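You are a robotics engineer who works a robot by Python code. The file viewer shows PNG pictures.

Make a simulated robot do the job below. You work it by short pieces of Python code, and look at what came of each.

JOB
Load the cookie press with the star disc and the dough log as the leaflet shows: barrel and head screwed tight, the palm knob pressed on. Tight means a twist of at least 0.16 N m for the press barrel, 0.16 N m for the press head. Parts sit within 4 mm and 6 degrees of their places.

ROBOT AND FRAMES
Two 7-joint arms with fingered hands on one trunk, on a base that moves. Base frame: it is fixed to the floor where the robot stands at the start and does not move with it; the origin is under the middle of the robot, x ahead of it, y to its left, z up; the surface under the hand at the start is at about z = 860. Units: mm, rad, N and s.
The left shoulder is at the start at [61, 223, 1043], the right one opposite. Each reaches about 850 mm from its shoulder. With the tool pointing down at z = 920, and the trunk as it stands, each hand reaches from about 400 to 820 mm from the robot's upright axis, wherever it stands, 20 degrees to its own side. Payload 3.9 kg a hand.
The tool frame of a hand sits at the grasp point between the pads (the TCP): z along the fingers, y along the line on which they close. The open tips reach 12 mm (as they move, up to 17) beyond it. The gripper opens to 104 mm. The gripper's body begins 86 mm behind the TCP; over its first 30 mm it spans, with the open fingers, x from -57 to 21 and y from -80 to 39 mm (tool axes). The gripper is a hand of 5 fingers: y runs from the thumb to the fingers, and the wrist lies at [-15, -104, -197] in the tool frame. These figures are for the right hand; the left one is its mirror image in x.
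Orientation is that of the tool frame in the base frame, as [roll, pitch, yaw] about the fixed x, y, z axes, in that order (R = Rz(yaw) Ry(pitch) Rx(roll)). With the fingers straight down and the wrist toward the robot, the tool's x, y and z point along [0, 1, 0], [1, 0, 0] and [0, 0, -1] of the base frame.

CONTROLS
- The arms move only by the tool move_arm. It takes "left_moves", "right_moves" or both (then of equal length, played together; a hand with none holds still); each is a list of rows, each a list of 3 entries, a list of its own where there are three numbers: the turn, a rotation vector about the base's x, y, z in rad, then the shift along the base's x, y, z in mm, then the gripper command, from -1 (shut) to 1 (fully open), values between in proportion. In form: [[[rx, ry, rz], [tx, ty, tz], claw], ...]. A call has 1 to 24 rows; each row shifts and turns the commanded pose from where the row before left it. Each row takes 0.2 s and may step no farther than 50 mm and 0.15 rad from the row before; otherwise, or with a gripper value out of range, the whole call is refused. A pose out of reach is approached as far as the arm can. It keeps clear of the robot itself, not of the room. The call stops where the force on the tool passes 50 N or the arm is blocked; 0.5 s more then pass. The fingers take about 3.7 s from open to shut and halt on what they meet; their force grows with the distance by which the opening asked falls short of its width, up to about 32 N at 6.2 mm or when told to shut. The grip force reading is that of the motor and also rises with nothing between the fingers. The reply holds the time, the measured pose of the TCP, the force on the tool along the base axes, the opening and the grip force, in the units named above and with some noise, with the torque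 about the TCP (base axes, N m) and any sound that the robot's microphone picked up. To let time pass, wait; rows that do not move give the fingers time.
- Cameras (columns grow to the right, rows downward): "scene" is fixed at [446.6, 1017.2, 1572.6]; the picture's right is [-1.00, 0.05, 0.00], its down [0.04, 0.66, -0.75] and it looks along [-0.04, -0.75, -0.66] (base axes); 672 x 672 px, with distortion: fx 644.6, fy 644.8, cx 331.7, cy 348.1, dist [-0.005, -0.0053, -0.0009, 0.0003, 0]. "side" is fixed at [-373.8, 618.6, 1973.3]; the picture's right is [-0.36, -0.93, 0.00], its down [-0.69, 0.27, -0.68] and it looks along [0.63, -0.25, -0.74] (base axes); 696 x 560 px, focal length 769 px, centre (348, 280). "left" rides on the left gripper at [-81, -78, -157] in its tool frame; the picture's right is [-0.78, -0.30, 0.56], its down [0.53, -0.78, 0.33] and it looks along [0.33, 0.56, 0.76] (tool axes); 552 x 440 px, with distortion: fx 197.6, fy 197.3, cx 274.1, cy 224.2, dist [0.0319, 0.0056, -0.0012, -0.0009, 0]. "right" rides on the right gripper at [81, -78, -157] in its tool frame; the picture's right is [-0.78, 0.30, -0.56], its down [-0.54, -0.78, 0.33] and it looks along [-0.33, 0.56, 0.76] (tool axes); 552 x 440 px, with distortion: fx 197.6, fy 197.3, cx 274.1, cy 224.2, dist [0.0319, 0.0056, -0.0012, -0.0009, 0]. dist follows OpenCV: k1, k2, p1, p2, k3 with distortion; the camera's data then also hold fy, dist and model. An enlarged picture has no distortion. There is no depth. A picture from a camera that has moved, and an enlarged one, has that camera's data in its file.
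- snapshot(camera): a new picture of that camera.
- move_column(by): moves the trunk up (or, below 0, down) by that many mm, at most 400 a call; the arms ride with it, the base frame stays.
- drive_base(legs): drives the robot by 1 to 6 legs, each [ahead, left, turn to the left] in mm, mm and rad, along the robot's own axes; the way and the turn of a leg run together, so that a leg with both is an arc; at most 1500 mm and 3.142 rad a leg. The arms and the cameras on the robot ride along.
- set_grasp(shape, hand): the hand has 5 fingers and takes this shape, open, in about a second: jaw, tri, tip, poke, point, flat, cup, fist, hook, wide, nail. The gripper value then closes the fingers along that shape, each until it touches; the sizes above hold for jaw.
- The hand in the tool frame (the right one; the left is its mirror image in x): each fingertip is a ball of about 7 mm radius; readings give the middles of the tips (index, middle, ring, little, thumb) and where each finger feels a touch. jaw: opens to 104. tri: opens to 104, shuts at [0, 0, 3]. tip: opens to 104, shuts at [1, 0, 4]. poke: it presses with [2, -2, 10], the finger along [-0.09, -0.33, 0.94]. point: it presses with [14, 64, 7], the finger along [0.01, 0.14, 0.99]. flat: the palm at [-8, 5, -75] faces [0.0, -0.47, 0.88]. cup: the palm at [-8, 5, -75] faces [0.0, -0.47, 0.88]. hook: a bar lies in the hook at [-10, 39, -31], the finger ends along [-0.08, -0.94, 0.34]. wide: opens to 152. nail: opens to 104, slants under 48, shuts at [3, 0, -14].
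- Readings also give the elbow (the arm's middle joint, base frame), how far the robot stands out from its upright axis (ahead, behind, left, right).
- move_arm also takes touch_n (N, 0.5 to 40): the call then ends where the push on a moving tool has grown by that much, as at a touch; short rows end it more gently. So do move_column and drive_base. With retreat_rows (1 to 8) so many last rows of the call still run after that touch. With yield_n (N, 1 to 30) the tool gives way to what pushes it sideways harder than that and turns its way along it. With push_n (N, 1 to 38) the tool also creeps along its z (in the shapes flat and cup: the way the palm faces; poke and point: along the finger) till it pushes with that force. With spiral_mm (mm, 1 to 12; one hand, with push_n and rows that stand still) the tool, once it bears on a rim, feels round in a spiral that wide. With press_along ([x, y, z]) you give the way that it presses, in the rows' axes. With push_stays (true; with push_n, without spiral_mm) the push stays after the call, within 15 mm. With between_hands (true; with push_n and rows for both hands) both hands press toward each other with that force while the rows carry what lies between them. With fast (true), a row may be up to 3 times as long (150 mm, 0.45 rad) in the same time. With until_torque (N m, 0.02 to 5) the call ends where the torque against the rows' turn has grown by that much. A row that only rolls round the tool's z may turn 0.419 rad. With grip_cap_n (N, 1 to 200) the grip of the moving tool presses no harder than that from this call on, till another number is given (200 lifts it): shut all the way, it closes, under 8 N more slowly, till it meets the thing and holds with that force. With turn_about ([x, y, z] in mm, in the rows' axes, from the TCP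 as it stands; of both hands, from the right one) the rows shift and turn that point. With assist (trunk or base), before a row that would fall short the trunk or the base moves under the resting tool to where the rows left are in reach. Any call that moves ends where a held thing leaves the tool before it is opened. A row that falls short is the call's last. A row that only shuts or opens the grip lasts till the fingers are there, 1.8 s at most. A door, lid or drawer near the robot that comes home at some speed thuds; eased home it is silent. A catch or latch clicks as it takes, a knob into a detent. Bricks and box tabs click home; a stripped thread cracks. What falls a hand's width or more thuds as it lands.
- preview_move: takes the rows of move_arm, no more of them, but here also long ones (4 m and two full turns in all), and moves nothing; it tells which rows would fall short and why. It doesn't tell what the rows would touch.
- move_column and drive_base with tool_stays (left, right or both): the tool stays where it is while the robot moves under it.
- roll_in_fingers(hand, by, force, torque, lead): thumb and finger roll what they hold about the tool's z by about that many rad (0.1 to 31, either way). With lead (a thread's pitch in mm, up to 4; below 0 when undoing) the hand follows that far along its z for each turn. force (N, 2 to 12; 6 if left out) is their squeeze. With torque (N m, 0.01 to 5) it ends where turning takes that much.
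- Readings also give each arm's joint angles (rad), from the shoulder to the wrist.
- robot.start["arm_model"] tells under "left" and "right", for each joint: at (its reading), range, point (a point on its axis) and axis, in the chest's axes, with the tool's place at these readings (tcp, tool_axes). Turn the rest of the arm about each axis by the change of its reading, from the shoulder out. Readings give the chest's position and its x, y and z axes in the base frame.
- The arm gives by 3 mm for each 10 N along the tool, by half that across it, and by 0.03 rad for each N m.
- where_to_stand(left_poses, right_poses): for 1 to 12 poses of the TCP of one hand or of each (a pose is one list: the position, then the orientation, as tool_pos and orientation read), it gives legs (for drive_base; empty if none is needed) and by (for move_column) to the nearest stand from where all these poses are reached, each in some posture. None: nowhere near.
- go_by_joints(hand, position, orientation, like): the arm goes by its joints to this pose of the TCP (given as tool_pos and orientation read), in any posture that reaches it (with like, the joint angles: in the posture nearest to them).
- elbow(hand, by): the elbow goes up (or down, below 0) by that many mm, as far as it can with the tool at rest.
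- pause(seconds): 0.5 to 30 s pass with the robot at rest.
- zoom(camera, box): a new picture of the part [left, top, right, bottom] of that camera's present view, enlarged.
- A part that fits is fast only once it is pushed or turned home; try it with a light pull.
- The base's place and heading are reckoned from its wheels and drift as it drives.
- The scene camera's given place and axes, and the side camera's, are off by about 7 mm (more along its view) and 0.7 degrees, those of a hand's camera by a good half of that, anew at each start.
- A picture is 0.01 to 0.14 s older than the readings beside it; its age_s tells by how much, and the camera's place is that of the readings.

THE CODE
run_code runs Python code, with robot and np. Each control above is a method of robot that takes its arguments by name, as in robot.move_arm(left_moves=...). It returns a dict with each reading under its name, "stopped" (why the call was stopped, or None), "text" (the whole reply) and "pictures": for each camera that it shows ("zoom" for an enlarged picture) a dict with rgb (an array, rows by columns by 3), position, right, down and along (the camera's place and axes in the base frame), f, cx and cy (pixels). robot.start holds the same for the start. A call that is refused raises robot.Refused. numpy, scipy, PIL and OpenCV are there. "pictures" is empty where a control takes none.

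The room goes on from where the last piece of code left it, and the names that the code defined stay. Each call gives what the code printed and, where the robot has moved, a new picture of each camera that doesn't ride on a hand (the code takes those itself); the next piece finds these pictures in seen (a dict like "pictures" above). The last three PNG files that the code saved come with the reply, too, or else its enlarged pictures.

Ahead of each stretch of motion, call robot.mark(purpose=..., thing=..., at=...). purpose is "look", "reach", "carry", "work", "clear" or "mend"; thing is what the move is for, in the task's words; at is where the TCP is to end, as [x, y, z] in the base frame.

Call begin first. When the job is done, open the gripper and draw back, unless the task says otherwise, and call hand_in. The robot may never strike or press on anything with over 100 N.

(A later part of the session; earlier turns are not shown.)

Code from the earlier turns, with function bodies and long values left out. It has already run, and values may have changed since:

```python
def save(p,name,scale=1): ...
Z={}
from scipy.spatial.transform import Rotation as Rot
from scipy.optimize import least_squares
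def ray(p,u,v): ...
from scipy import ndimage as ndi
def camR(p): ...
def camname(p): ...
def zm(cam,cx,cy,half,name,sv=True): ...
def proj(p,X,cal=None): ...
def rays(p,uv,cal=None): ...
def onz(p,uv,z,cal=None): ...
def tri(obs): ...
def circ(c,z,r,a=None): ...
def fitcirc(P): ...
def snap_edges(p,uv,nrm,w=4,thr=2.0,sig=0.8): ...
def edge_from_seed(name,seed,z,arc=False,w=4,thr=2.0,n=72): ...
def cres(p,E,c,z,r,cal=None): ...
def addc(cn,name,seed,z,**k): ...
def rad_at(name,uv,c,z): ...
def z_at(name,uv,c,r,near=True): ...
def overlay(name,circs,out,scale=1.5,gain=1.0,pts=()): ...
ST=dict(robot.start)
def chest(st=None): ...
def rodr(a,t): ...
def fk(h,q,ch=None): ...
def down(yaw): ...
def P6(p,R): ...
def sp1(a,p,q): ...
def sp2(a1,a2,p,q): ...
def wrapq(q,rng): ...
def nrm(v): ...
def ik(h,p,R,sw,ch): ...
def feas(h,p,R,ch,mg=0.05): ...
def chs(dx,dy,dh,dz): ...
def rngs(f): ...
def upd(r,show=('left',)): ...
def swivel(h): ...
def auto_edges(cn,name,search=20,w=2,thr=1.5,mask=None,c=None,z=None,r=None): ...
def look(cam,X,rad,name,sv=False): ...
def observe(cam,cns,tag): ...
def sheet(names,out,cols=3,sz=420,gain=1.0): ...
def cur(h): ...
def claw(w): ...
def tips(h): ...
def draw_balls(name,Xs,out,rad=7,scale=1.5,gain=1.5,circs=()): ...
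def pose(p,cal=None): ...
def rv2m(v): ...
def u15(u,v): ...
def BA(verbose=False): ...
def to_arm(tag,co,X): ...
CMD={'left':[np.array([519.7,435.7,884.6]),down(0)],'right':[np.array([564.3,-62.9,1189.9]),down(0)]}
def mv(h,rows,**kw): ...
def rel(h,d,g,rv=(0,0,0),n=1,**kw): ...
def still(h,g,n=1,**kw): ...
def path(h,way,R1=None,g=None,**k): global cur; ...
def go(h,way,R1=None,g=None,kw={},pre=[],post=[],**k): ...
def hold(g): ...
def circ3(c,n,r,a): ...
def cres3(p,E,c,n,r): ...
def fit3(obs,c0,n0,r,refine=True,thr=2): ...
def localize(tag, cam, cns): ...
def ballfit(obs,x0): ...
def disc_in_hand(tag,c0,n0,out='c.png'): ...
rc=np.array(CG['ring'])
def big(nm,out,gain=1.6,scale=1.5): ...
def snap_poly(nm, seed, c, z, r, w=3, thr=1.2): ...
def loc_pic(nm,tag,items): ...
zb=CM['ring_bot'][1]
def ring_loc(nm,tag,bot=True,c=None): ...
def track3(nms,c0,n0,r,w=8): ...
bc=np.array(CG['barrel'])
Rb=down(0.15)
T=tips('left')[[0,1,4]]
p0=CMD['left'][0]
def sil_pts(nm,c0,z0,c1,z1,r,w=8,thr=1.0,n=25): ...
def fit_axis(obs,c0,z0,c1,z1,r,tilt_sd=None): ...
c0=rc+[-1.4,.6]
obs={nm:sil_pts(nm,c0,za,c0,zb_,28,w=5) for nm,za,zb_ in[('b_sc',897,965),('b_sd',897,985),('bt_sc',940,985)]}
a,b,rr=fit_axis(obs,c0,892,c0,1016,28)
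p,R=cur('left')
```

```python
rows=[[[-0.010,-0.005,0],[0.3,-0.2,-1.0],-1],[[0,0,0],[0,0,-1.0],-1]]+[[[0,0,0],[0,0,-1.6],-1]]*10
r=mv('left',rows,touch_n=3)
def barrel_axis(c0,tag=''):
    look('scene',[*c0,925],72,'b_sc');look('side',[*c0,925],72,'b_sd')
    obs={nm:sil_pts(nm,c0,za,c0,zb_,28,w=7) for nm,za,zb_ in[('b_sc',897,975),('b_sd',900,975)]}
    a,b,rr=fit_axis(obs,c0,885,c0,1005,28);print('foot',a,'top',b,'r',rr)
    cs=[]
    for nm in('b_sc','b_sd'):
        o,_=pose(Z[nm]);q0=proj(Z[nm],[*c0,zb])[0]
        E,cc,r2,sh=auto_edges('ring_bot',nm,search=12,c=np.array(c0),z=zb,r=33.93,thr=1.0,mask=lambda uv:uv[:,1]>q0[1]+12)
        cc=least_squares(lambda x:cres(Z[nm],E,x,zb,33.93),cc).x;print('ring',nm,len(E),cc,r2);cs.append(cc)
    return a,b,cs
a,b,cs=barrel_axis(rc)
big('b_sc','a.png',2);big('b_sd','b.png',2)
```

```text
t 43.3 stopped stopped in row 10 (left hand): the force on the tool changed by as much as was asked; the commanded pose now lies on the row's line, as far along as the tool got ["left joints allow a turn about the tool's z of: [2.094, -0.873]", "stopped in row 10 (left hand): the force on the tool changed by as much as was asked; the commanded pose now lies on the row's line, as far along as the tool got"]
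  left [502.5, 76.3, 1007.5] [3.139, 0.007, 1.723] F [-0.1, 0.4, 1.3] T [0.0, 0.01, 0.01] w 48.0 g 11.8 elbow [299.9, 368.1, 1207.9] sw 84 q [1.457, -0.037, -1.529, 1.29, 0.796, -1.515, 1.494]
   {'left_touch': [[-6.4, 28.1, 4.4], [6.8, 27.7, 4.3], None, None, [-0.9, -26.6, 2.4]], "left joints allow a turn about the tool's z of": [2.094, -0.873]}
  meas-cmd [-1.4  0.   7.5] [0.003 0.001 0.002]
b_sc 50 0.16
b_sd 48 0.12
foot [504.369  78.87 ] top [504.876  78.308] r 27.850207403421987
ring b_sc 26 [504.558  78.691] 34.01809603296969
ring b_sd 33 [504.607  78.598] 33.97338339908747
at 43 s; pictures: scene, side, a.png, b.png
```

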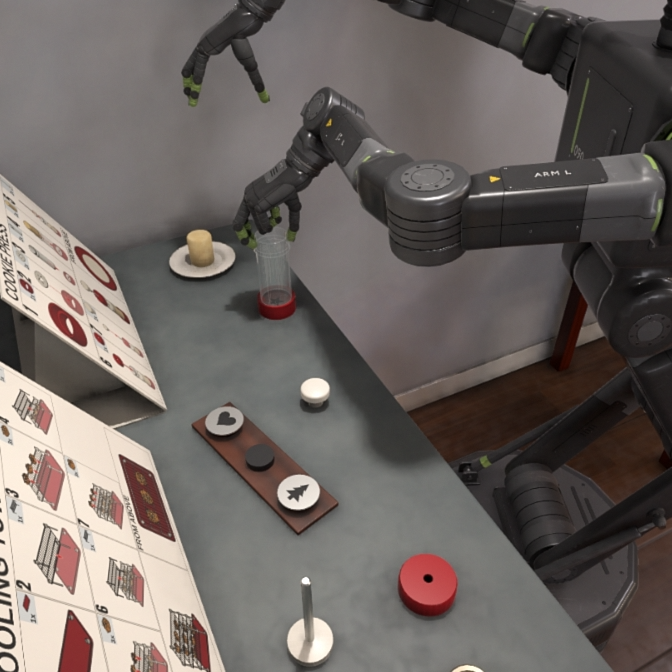

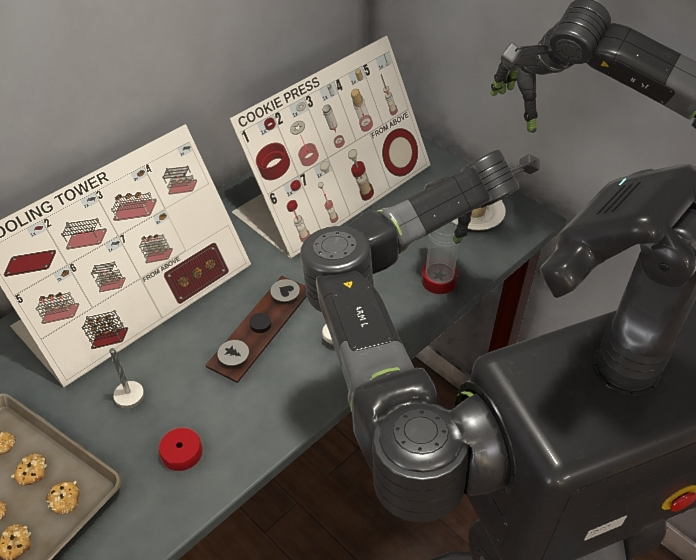

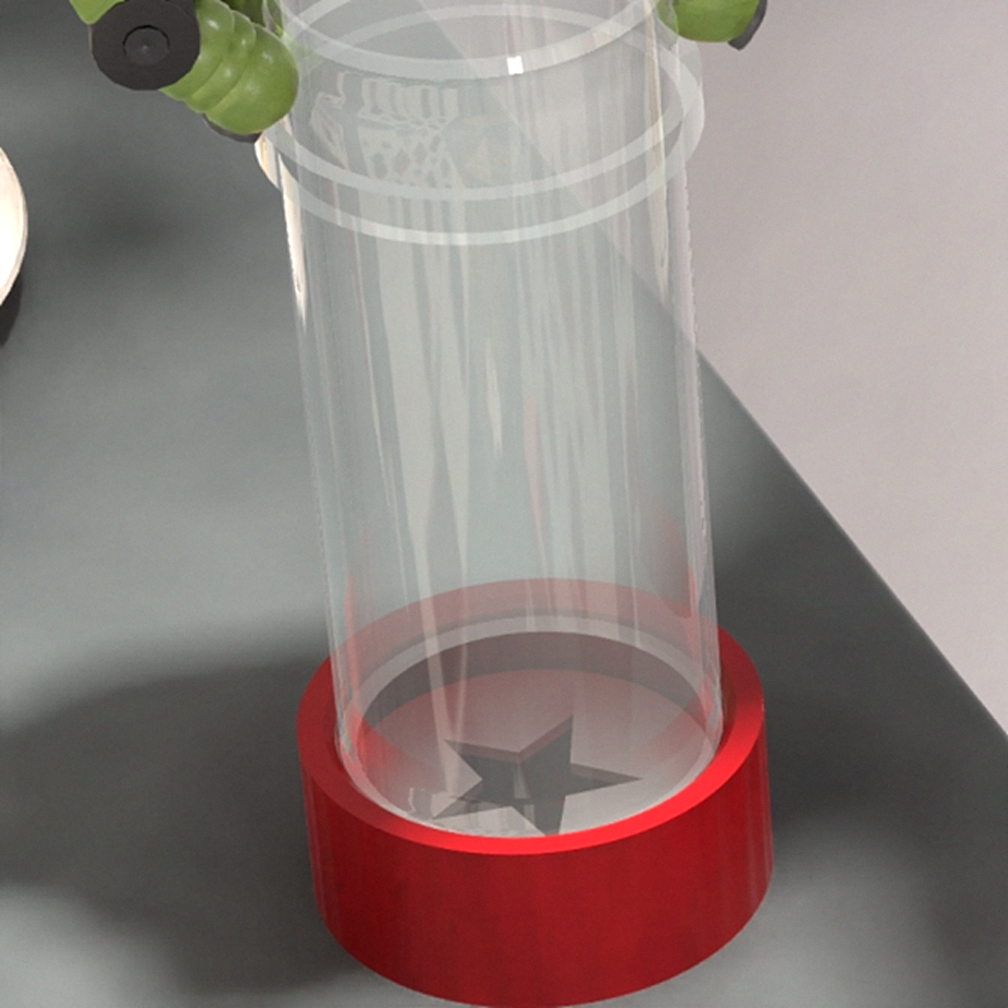

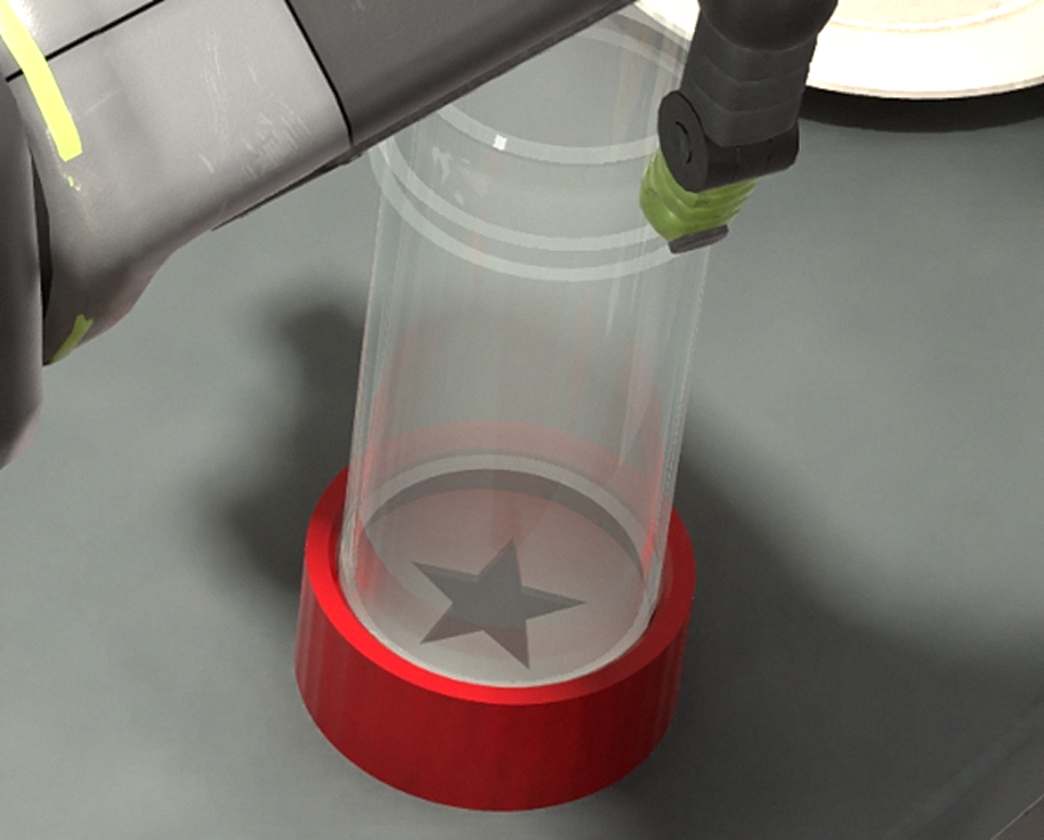

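```python
rc=np.mean(cs,0)
def sample(nm,X):
    uv=proj(Z[nm],X);im=np.asarray(Z[nm]['rgb']).astype(float)
    return np.stack([ndi.map_coordinates(im[...,c],[uv[:,1],uv[:,0]],order=1,mode='nearest') for c in range(3)],1)
def star_angle(nm,c):
    a=np.radians(np.arange(0,360,2));v=sum(sample(nm,circ(c,876,r,a)).mean(1) for r in(9,10.5,12));f=(-(v-v.mean())*np.exp(5j*a)).sum()
    return round(np.degrees(np.angle(f))/5,1),round(abs(f)/len(a),1)
def collar_z(nm,c,zs=np.arange(975,1002,.1)):
    o,_=pose(Z[nm]);a0=np.arctan2(o[1]-c[1],o[0]-c[0]);a=a0+np.linspace(-.5,.5,30)
    f=lambda z:sample(nm,circ(c,z,29.8,a)).mean()
    zz=np.arange(zs[0]-12,zs[-1]+5,.1);v=np.array([f(z) for z in zz]);g=lambda z:np.interp(z,zz,ndi.gaussian_filter1d(v,6))
    s=2*g(zs)-g(zs+3.4)-2*g(zs-3.5)+2*g(zs-7)-g(zs-10.4);return round(zs[np.argmax(s)],1)
def state():
    global rc
    a,b,cs=barrel_axis(rc);rc=np.array(cs[0])
    print('star',[star_angle(n,rc) for n in('b_sc','b_sd')],'collar top',[collar_z(n,b) for n in('b_sc','b_sd')])
print('star',[star_angle(n,rc) for n in('b_sc','b_sd')],'collar top',[collar_z(n,b) for n in('b_sc','b_sd')])
robot.mark(purpose='work',thing='press barrel',at=[503,77,1000])
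rows=[[[0,0,-0.148],[0,0,0],-1]]*13
print(robot.preview_move(left_moves=rows)['text'])
r=mv('left',rows,push_n=8,until_torque=0.25,grip_cap_n=20)
state();big('b_sc','a.png',2);big('b_sd','b.png',2)
```

```text
star [(np.float64(31.3), np.float64(16.9)), (np.float64(32.1), np.float64(14.2))] collar top [np.float64(994.9), np.float64(994.7)]
every row is in reach
left fingertips at the last pose, as now bent (base frame): [[488.0, 47.0, 1004.0], [505.0, 44.0, 1004.0], [529.0, 76.0, 1074.0], [541.0, 75.0, 1079.0], [509.0, 108.0, 1005.0]]
t 46.5 stopped None ["left joints allow a turn about the tool's z of: [0.175, -2.618]"]
  left [503.5, 76.6, 1005.6] [3.137, 0.009, -0.201] F [1.5, 0.8, 5.7] T [-0.08, -0.01, 0.0] w 45.9 g 19.8 elbow [297.5, 357.8, 1188.5] sw 67 q [1.384, -0.061, -1.222, 0.696, 1.751, -1.34, -1.108]
   {'left_touch': [[-6.2, 27.0, 4.2], [7.1, 27.4, 4.0], None, None, [-0.3, -27.5, 2.9]], "left joints allow a turn about the tool's z of": [0.175, -2.618]}
  meas-cmd [ 1.   0.3 -1.9] [-0.002  0.002  0.   ]
b_sc 40 0.06
b_sd 50 0.05
foot [505.813  76.497] top [505.768  76.137] r 27.919659165298086
ring b_sc 33 [505.832  76.28 ] 33.97059640376232
ring b_sd 33 [505.795  76.558] 33.95035468895531
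star [(np.float64(27.5), np.float64(28.0)), (np.float64(27.7), np.float64(24.8))] collar top [np.float64(986.9), np.float64(993.5)]
at 47 s; pictures: scene, side, a.png, b.png
```

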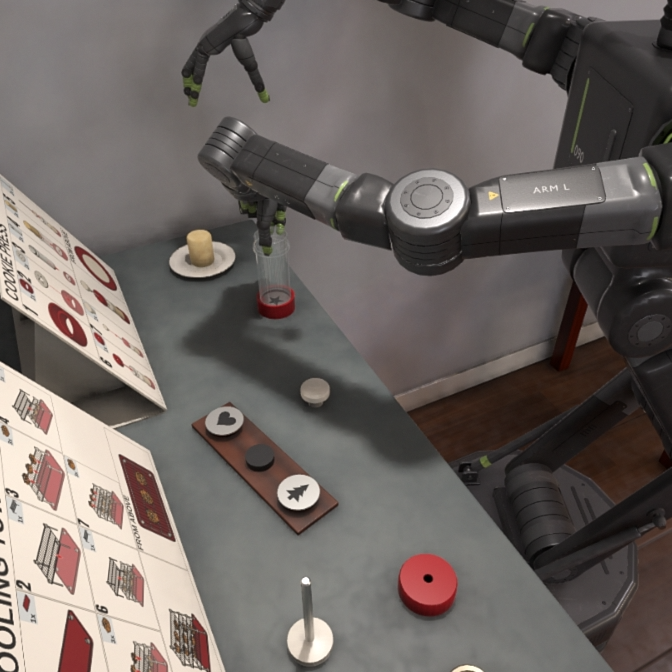

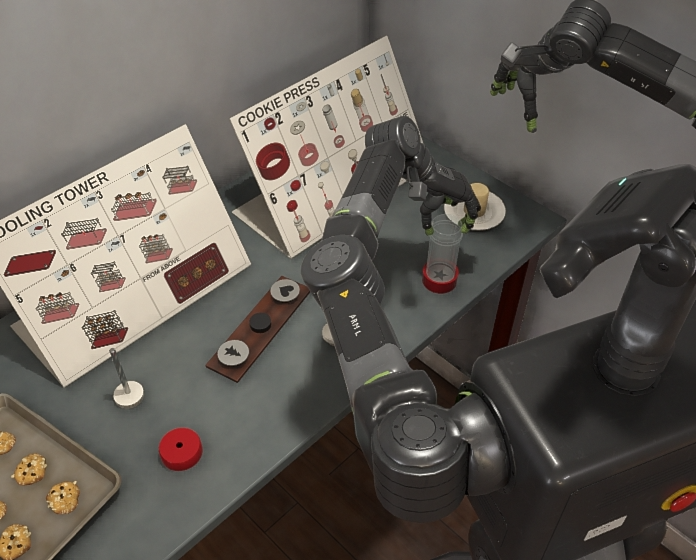

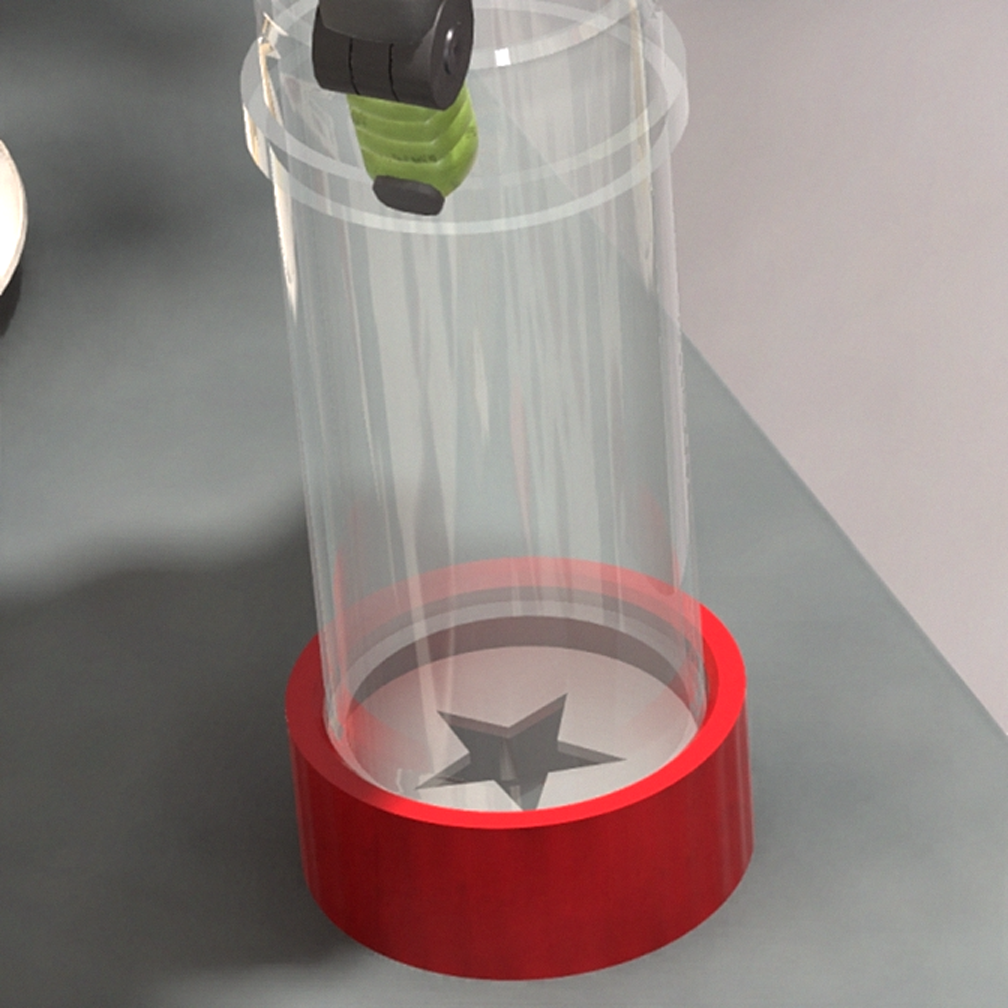

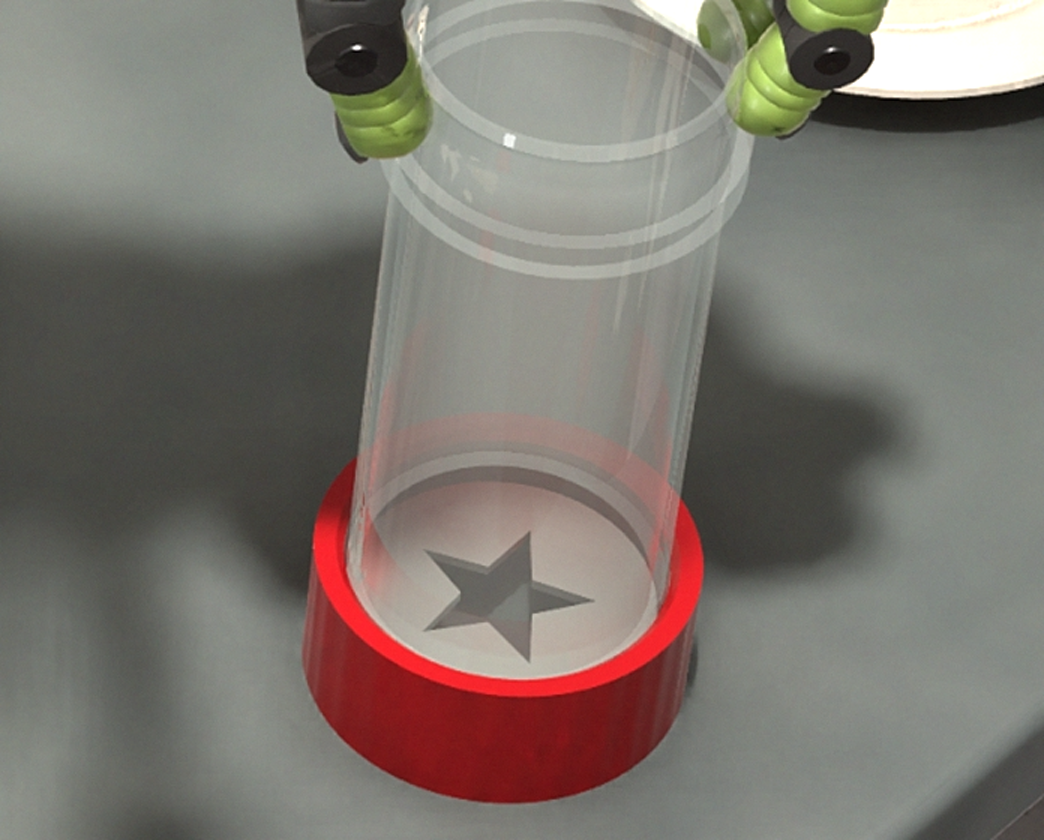

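```python
CMD['left'][0][:2]=[503.9,76.3]
def roll_rows(total,g,shift=(0,0,0),fast=0.24):
    s=np.sign(total);shift=np.array(shift,float);mid=abs(total)-0.26;n=int(np.ceil(mid/fast))
    return [[[0,0,s*.13],list(shift/2),g]]+[[[0,0,s*mid/n],[0,0,0],g]]*n+[[[0,0,s*.13],list(shift/2),g]]
def fl(rows):return [[[float(x) for x in a],[float(x) for x in b],float(c)] for a,b,c in rows]
rows=fl([hold(claw(68))]+roll_rows(1.92,claw(68),(0,-1.4,1.5),0.28))
print(robot.preview_move(left_moves=rows)['text'])
r=mv('left',rows)
state()
```

```text
every row is in reach
left fingertips at the last pose, as now bent (base frame): [[535.0, 71.0, 1000.0], [532.0, 88.0, 1000.0], [495.0, 100.0, 1069.0], [491.0, 111.0, 1074.0], [471.0, 69.0, 1000.0]]
t 49.7 stopped None ["left joints allow a turn about the tool's z of: [2.094, -0.873]"]
  left [501.5, 74.1, 1004.7] [3.137, 0.012, 1.722] F [0.4, 0.1, 0.9] T [-0.04, 0.0, 0.0] w 67.6 g 0.1 elbow [297.4, 368.9, 1204.0] sw 85 q [1.456, -0.037, -1.541, 1.292, 0.794, -1.504, 1.506]
   {"left joints allow a turn about the tool's z of": [2.094, -0.873]}
  meas-cmd [-2.4 -0.8 -2.4] [-0.005 -0.003  0.003]
b_sc 49 0.1
b_sd 47 0.06
foot [505.716  76.808] top [505.987  76.281] r 27.935966136243053
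ring b_sc 33 [505.784  76.711] 34.02085583649252
ring b_sd 33 [505.832  76.619] 33.950477996726896
star [(np.float64(27.3), np.float64(17.5)), (np.float64(27.5), np.float64(14.3))] collar top [np.float64(993.6), np.float64(993.6)]
at 50 s; pictures: scene, side, 177_zoom.png, 178_zoom.png
```

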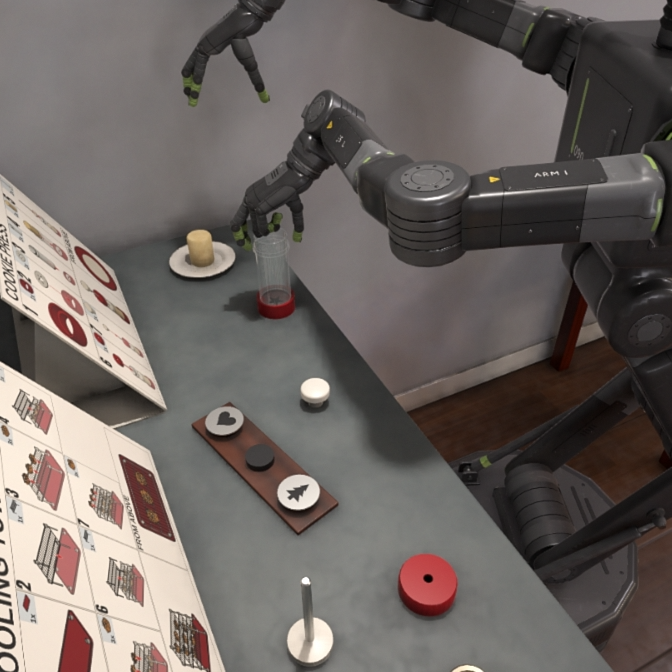

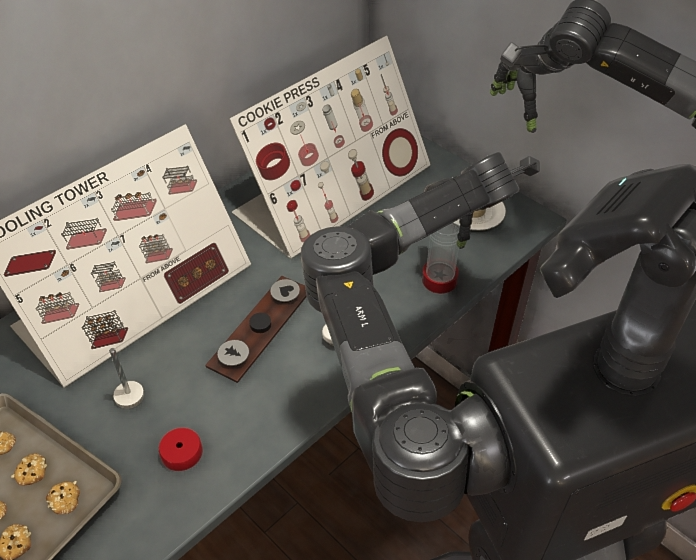

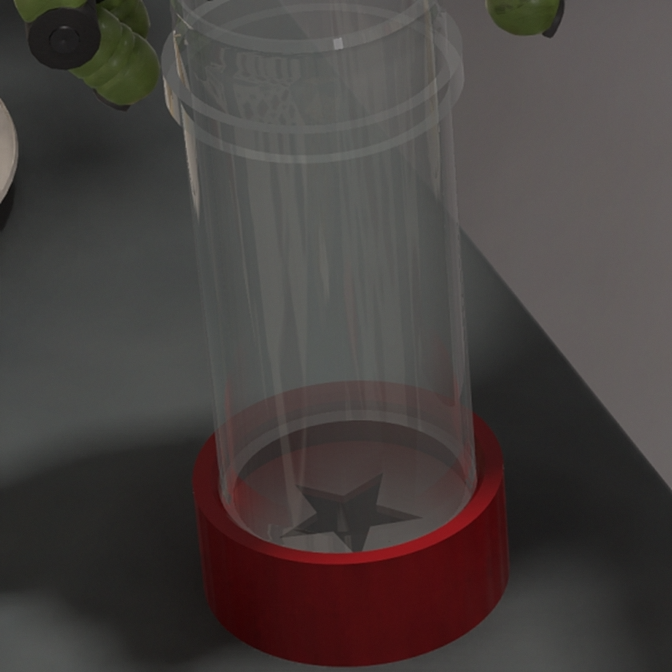

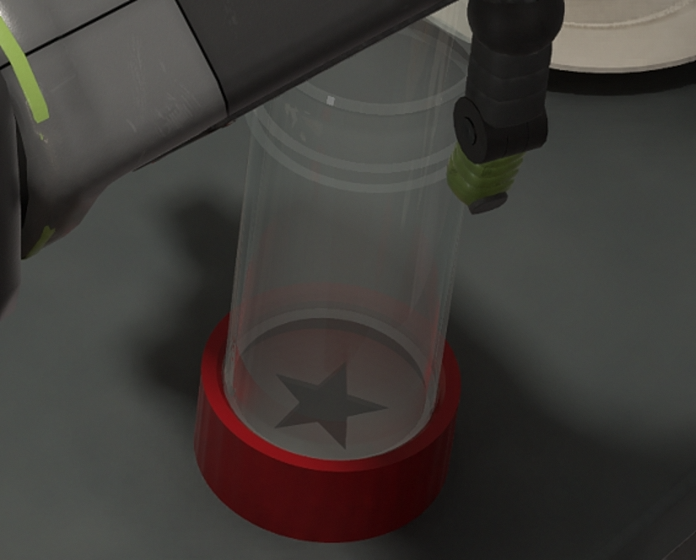

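```python
CMD['left'][0]=np.array([502.0,74.3,1004.7])
def stroke(h='left',total=-1.92,push=6,tq=0.22,shift=(0,1.2,0),fast=0.24):
    return mv(h,roll_rows(total,-1,shift,fast),push_n=push,until_torque=tq)
def regrip(target,total=1.92,w=68,cap=16,h='left'):
    d=np.array(target)-CMD[h][0]
    return mv(h,[hold(claw(w))]+roll_rows(total,claw(w),d,0.28)+[hold(claw(w-6)),hold(-1)],grip_cap_n=cap)
r=mv('left',[[[0,0,0],[1.5,0.5,1.5],claw(63)],hold(-1)],grip_cap_n=16)
r=stroke();state()
assert not r['stopped']
z=cur('left')[0][2];CMD['left'][0][2]=z-0.3*max(ST['left_wrist_force'][2],0)-0.5
r=regrip([503.5,74.8,z+0.3]);assert not r['stopped']
r=stroke();state()
big('b_sc','a.png',2);big('b_sd','b.png',2)
```

```text
t 51.3 stopped None ["left joints allow a turn about the tool's z of: [2.094, -0.873]"]
  left [504.2, 75.1, 1005.0] [3.137, 0.01, 1.721] F [-0.3, 1.1, 0.0] T [-0.02, -0.07, 0.0] w 47.9 g 15.9 elbow [298.2, 366.1, 1206.0] sw 85 q [1.457, -0.038, -1.539, 1.283, 0.798, -1.501, 1.497]
   {'left_touch': [[-7.1, 26.7, 3.3], [6.5, 28.9, 6.0], None, None, [-0.7, -26.8, 2.9]], "left joints allow a turn about the tool's z of": [2.094, -0.873]}
  meas-cmd [ 0.7  0.3 -1.2] [-0.003 -0.002  0.002]
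t 53.6 stopped None ["left joints allow a turn about the tool's z of: [0.175, -2.618]"]
  left [505.1, 77.0, 1003.9] [3.136, 0.016, -0.198] F [0.9, 1.2, 6.2] T [-0.03, 0.02, 0.05] w 47.5 g 16.3 elbow [298.3, 356.7, 1189.2] sw 68 q [1.388, -0.07, -1.232, 0.667, 1.766, -1.339, -1.124]
   {'left_touch': [[-6.5, 26.3, 5.1], [6.9, 29.3, 7.2], None, None, [-0.3, -27.7, 3.7]], "left joints allow a turn about the tool's z of": [0.175, -2.618]}
  meas-cmd [ 1.6  1.  -2.3] [-0.001  0.009  0.003]
b_sc 33 0.06
b_sd 50 0.04
foot [507.269  76.629] top [506.914  76.649] r 27.958652466630816
ring b_sc 33 [507.211  76.7  ] 34.04496811369027
ring b_sd 32 [507.302  76.591] 33.93715561775341
star [(np.float64(24.2), np.float64(28.3)), (np.float64(24.3), np.float64(25.3))] collar top [np.float64(992.4), np.float64(993.0)]
t 58.2 stopped None ["left joints allow a turn about the tool's z of: [2.094, -0.873]"]
  left [503.8, 74.9, 1002.6] [3.139, 0.013, 1.715] F [0.9, 0.4, 1.5] T [-0.01, -0.08, -0.02] w 50.6 g 8.5 elbow [303.5, 369.5, 1208.7] sw 86 q [1.463, -0.035, -1.557, 1.286, 0.808, -1.485, 1.504]
   {'left_mean force': [0.57, 0.04, 0.72], 'left_touch': [[-6.7, 28.6, 6.2], [7.1, 31.0, 6.9], None, None, [0.2, -26.5, 3.9]], "left joints allow a turn about the tool's z of": [2.094, -0.873]}
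  meas-cmd [ 0.3  0.1 -1.6] [-0.006 -0.001 -0.004]
t 60.4 stopped None ["left joints allow a turn about the tool's z of: [0.175, -2.618]"]
  left [503.4, 76.2, 1001.1] [3.132, 0.009, -0.202] F [1.8, 0.7, 5.9] T [0.02, -0.09, 0.05] w 48.4 g 15.9 elbow [296.1, 361.4, 1187.8] sw 68 q [1.386, -0.061, -1.244, 0.684, 1.775, -1.328, -1.124]
   {'left_touch': [[-8.4, 28.1, 3.5], [8.0, 30.0, 7.3], None, None, [-0.3, -26.8, 3.4]], "left joints allow a turn about the tool's z of": [0.175, -2.618]}
  meas-cmd [-0.1  0.2 -3.1] [-0.006  0.003 -0.001]
b_sc 42 0.1
b_sd 45 0.05
foot [506.83   75.496] top [506.033  75.231] r 27.91252139033869
ring b_sc 33 [506.767  75.604] 34.058371647219076
ring b_sd 32 [506.958  75.62 ] 33.88800381546651
star [(np.float64(22.0), np.float64(27.9)), (np.float64(21.9), np.float64(25.6))] collar top [np.float64(990.6), np.float64(991.5)]
at 60 s; pictures: scene, side, a.png, b.png
```

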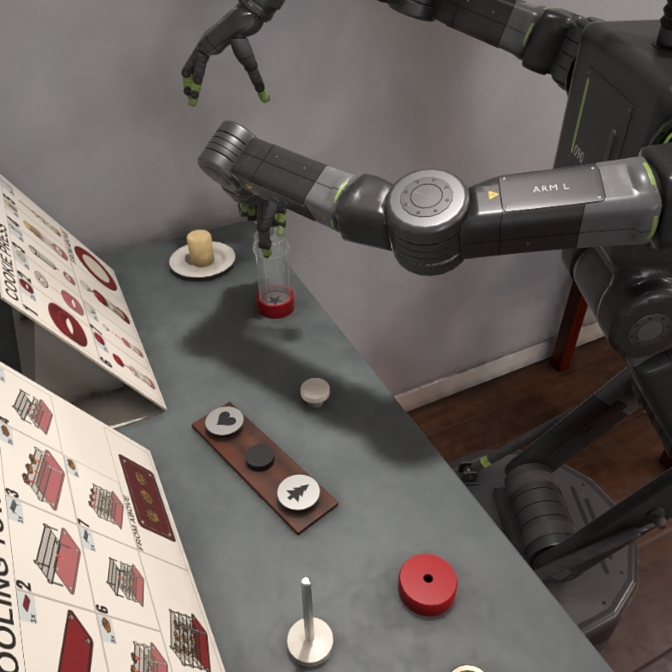

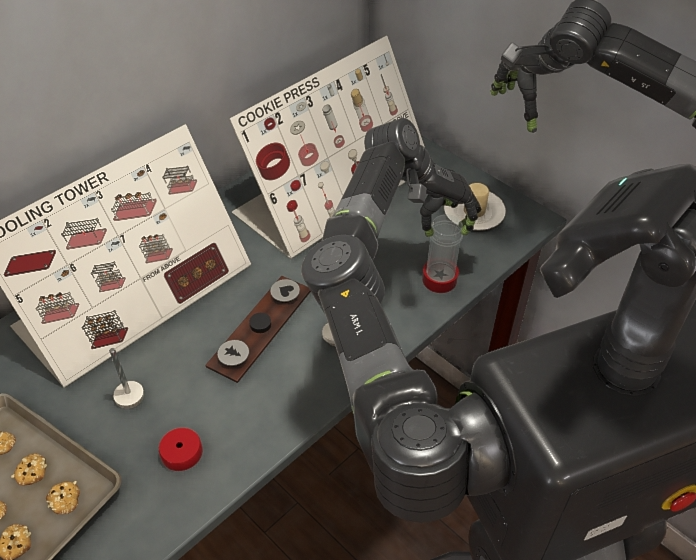

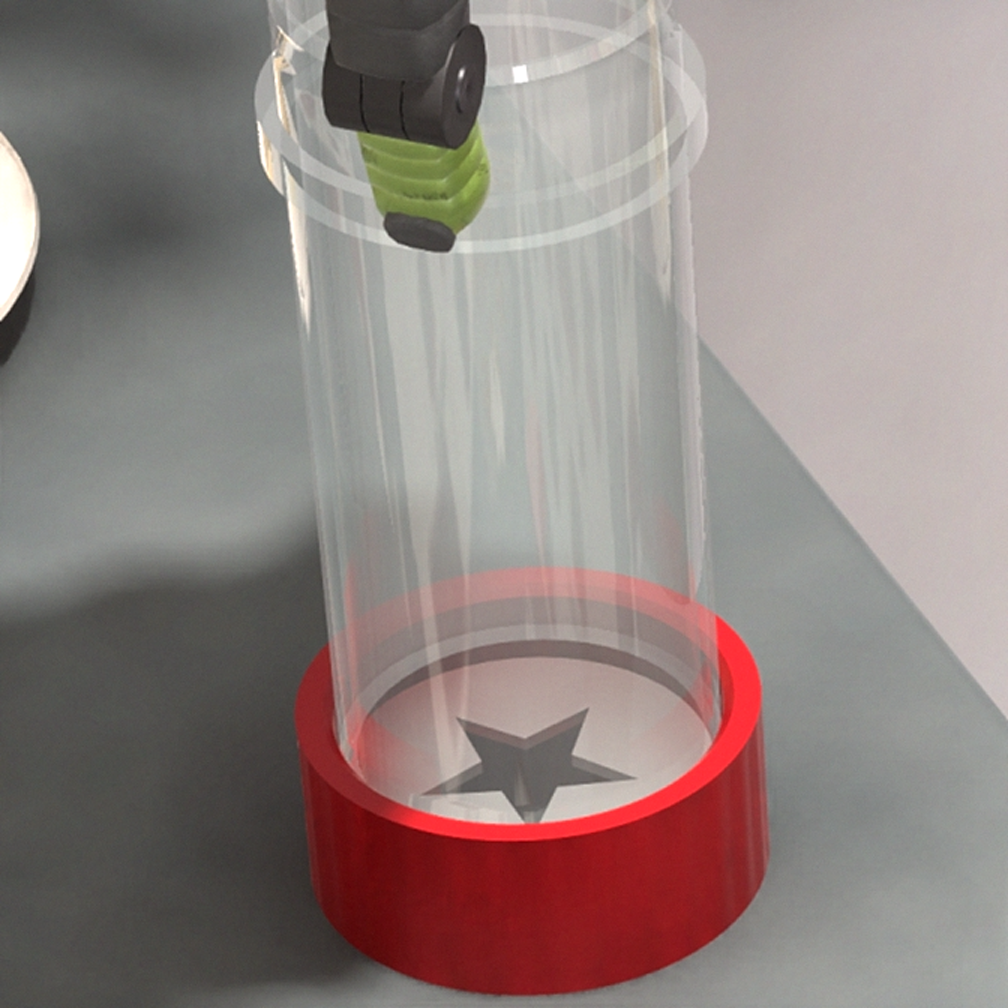

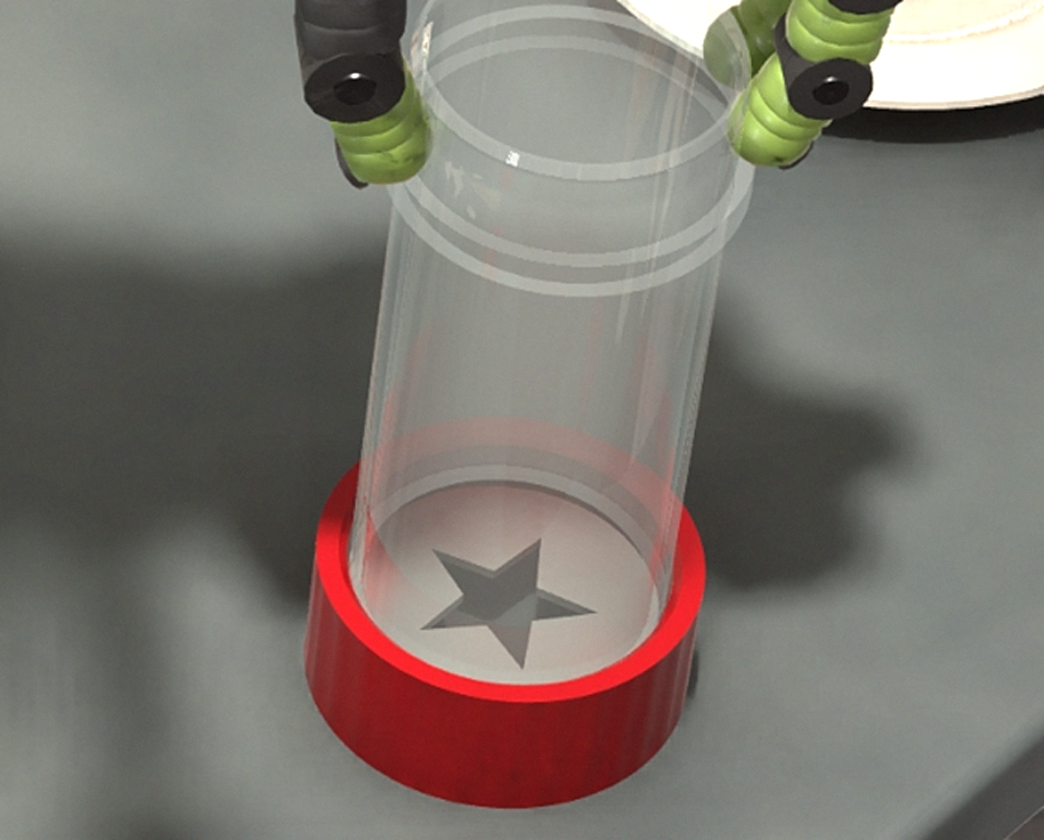

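```python
def regrip(target,yaw=0.15,w=68,cap=16,h='left'):
    d=np.array(target)-CMD[h][0];Rc=CMD[h][1];y0=np.arctan2(Rc[1,1],Rc[0,1]);total=yaw-y0
    rows=roll_rows(total,claw(w),d,0.28)
    corr=Rot.from_matrix(down(yaw)@(rv2m(np.array([0,0,total]))@Rc).T).as_rotvec()
    rows[-1][0]=list(np.array(rows[-1][0])+corr)
    return mv(h,[hold(claw(w))]+rows+[hold(claw(w-6)),hold(-1),hold(-1)],grip_cap_n=cap)
def after_push(h='left'):
    p,R=cur(h);CMD[h][0][2]=p[2]-0.3*max(ST[h+'_wrist_force'][2],0)-1.5;CMD[h][1]=R;return p[2]
z=after_push()
r=regrip([*(rc-[2.3,1.7]),z+2.2],cap=18);assert not r['stopped']
r=stroke(push=8);state()
big('b_sc','a.png',2);big('b_sd','b.png',2)
```

```text
t 65.2 stopped None ["left joints allow a turn about the tool's z of: [2.094, -0.698]"]
  left [504.6, 74.2, 1005.4] [-3.131, 0.001, 1.718] F [-0.4, 0.3, 0.5] T [-0.03, 0.03, 0.01] w 47.2 g 17.8 elbow [302.0, 366.1, 1216.9] sw 87 q [1.487, -0.049, -1.58, 1.258, 0.852, -1.475, 1.499]
   {'left_mean force': [-0.08, -0.18, 0.07], 'left_touch': [[-8.1, 28.1, 4.0], [7.7, 29.1, 4.6], None, None, [0.1, -26.2, 2.9]], "left joints allow a turn about the tool's z of": [2.094, -0.698]}
  meas-cmd [0.133 0.296 2.1  ] [-0.002  0.01  -0.003]
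t 67.5 stopped None ["left joints allow a turn about the tool's z of: [0.175, -2.618]"]
  left [505.5, 73.7, 1001.4] [-3.14, 0.001, -0.2] F [2.4, -0.7, 7.2] T [-0.05, -0.02, 0.03] w 47.2 g 17.9 elbow [297.1, 355.1, 1189.6] sw 69 q [1.395, -0.066, -1.26, 0.679, 1.78, -1.321, -1.122]
   {'left_touch': [[-7.9, 28.5, 4.0], [7.6, 29.7, 4.4], None, None, [0.2, -26.1, 2.9]], "left joints allow a turn about the tool's z of": [0.175, -2.618]}
  meas-cmd [ 1.033 -1.404 -1.9  ] [ 0.001  0.    -0.001]
b_sc 16 0.2
b_sd 50 0.04
foot [507.672  73.774] top [508.304  73.126] r 27.931762577393133
ring b_sc 33 [508.803  73.065] 34.00305410581994
ring b_sd 33 [508.939  73.038] 33.96819202764736
star [(np.float64(12.1), np.float64(27.6)), (np.float64(12.2), np.float64(25.6))] collar top [np.float64(990.7), np.float64(990.2)]
at 68 s; pictures: scene, side, a.png, b.png
```

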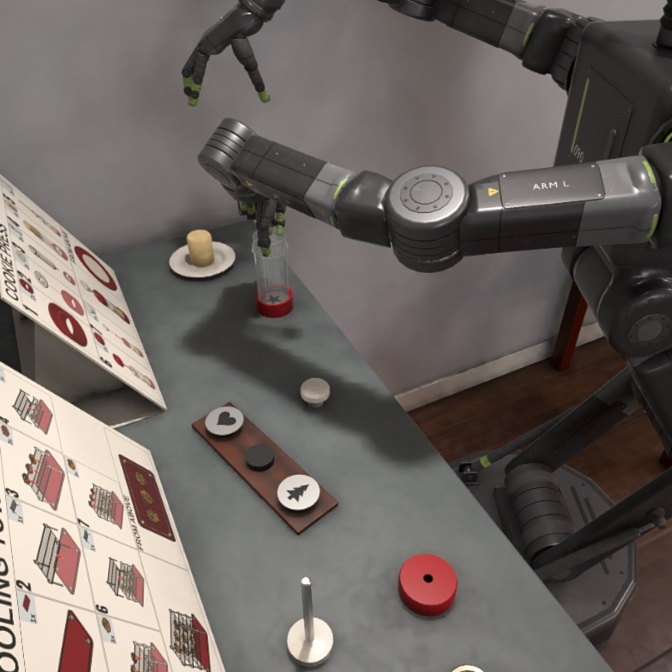

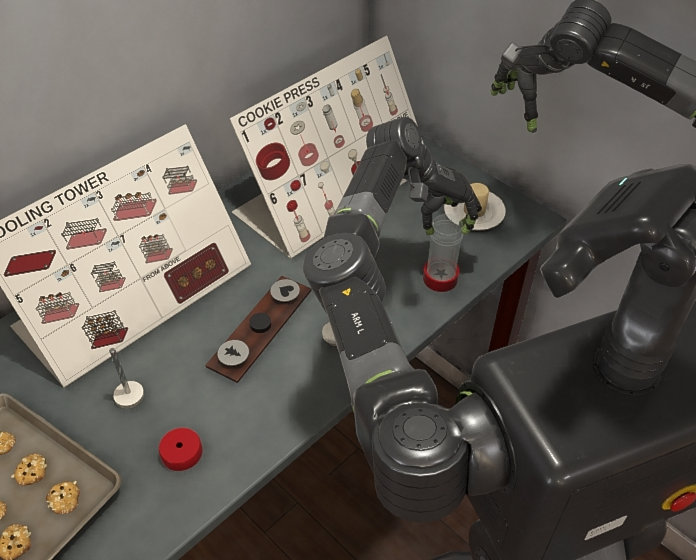

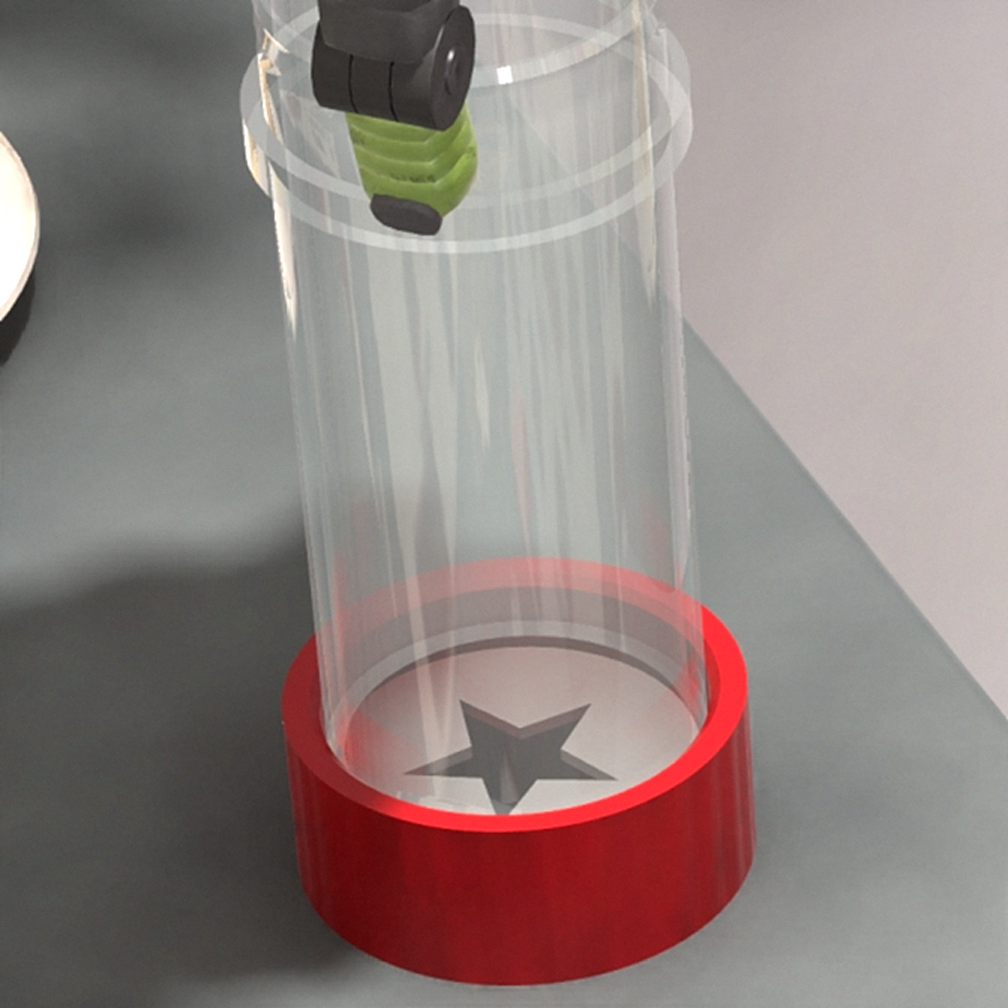

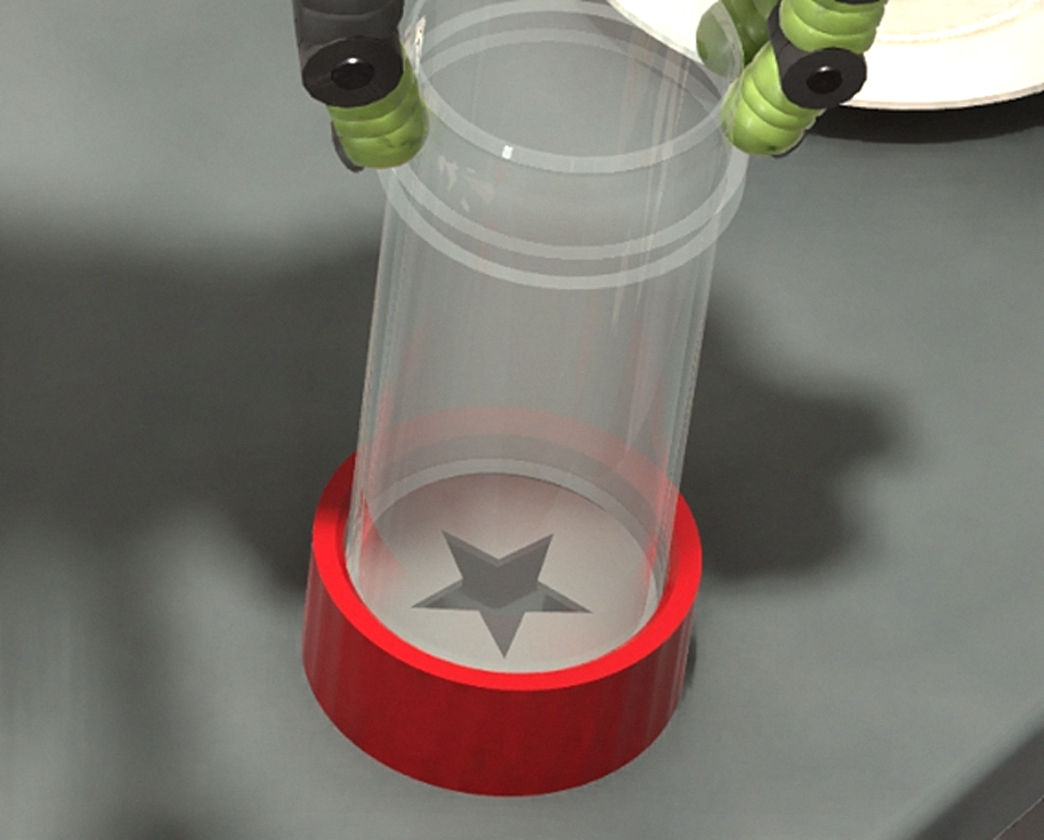

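```python
CMD['left'][1]=down(-1.77)@(down(0.15).T@rv2m(np.array([-0.001,0.006,0]))@down(0.15))
def after_push(h='left'):
    p,R=cur(h);CMD[h][0][2]=p[2]-0.3*max(ST[h+'_wrist_force'][2],0)-0.3;return p[2]
def stroke(h='left',total=-1.92,push=8,tq=0.22,shift=(0,1.2,0),fast=0.24):
    return mv(h,[hold(-1)]+roll_rows(total,-1,shift,fast),push_n=push,until_torque=tq)
def ang():return star_angle('b_sd',rc)[0]
for k in range(2):
    a0=ang();z=after_push()
    r=regrip([*(rc-[3.2,0.6]),1003.0-1.2*k],cap=18);assert not r['stopped']
    r=stroke();state()
    if r['stopped'] or abs(ST['left_ft_torque'][2])>0.08 or (a0-ang())%72>15:break
big('b_sc','a.png',2);big('b_sd','b.png',2)
```

```text
t 72.4 stopped None ["left joints allow a turn about the tool's z of: [2.094, -0.698]"]
  left [505.9, 72.1, 1000.4] [-3.141, -0.002, 1.716] F [-0.1, 0.3, -0.4] T [0.03, 0.02, 0.01] w 48.0 g 18.0 elbow [300.0, 359.1, 1216.1] sw 88 q [1.489, -0.056, -1.597, 1.253, 0.848, -1.466, 1.511]
   {'left_mean force': [0.32, -0.03, 0.02], 'left_touch': [[-8.2, 27.7, 3.9], [6.1, 30.3, 7.1], None, None, [1.4, -26.4, 2.2]], "left joints allow a turn about the tool's z of": [2.094, -0.698]}
  meas-cmd [ 0.297 -0.365 -2.6  ] [ 0.002  0.001 -0.005]
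t 74.9 stopped None ["left joints allow a turn about the tool's z of: [0.175, -2.618]"]
  left [506.3, 73.0, 998.7] [3.136, -0.002, -0.196] F [2.3, 0.8, 7.5] T [-0.06, -0.05, 0.03] w 47.8 g 18.1 elbow [295.7, 358.0, 1187.6] sw 70 q [1.391, -0.066, -1.269, 0.679, 1.789, -1.306, -1.126]
   {'left_touch': [[-8.2, 27.6, 4.3], [7.3, 30.2, 9.0], None, None, [1.5, -27.0, 2.5]], "left joints allow a turn about the tool's z of": [0.175, -2.618]}
  meas-cmd [ 0.697 -0.665 -4.3  ] [-0.006 -0.     0.003]
b_sc 46 0.12
b_sd 49 0.06
foot [508.03   73.001] top [507.752  72.805] r 27.894533860675605
ring b_sc 33 [507.901  73.127] 33.993322473354084
ring b_sd 33 [508.025  73.043] 33.95945427135781
star [(np.float64(10.9), np.float64(27.0)), (np.float64(10.9), np.float64(25.5))] collar top [np.float64(988.4), np.float64(989.1)]
t 79.8 stopped None ["left joints allow a turn about the tool's z of: [2.094, -0.698]"]
  left [504.0, 73.3, 1000.3] [3.141, 0.005, 1.724] F [-0.3, 0.7, 1.0] T [0.01, -0.1, -0.01] w 47.1 g 17.5 elbow [300.5, 358.8, 1218.1] sw 89 q [1.497, -0.052, -1.613, 1.264, 0.86, -1.457, 1.531]
   {'left_mean force': [0.12, -0.01, 0.34], 'left_touch': [[-8.6, 28.1, 3.8], [7.5, 29.5, 8.0], None, None, [-1.2, -25.7, 2.8]], "left joints allow a turn about the tool's z of": [2.094, -0.698]}
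  meas-cmd [-0.701  0.773 -1.5  ] [-0.005 -0.001  0.003]
t 82.3 stopped None ["left joints allow a turn about the tool's z of: [0.175, -2.618]"]
  left [505.6, 72.8, 998.9] [3.137, 0.0, -0.196] F [2.1, -0.4, 8.7] T [-0.13, -0.06, 0.01] w 46.7 g 17.9 elbow [297.0, 357.6, 1190.0] sw 71 q [1.393, -0.065, -1.281, 0.684, 1.799, -1.3, -1.121]
   {'left_touch': [[-7.5, 28.4, 4.3], [7.0, 30.4, 8.6], None, None, [-0.8, -26.5, 3.1]], "left joints allow a turn about the tool's z of": [0.175, -2.618]}
  meas-cmd [ 0.899 -0.927 -2.9  ] [-0.004  0.001  0.003]
b_sc 23 0.34
b_sd 15 0.21
foot [505.556  71.986] top [509.604  74.051] r 27.889029670749625
ring b_sc 27 [506.773  72.501] 33.79816957815869
ring b_sd 33 [506.933  72.241] 33.859090654775265
star [(np.float64(11.3), np.float64(28.2)), (np.float64(11.7), np.float64(25.8))] collar top [np.float64(982.5), np.float64(985.8)]
at 82 s; pictures: scene, side, a.png, b.png
```

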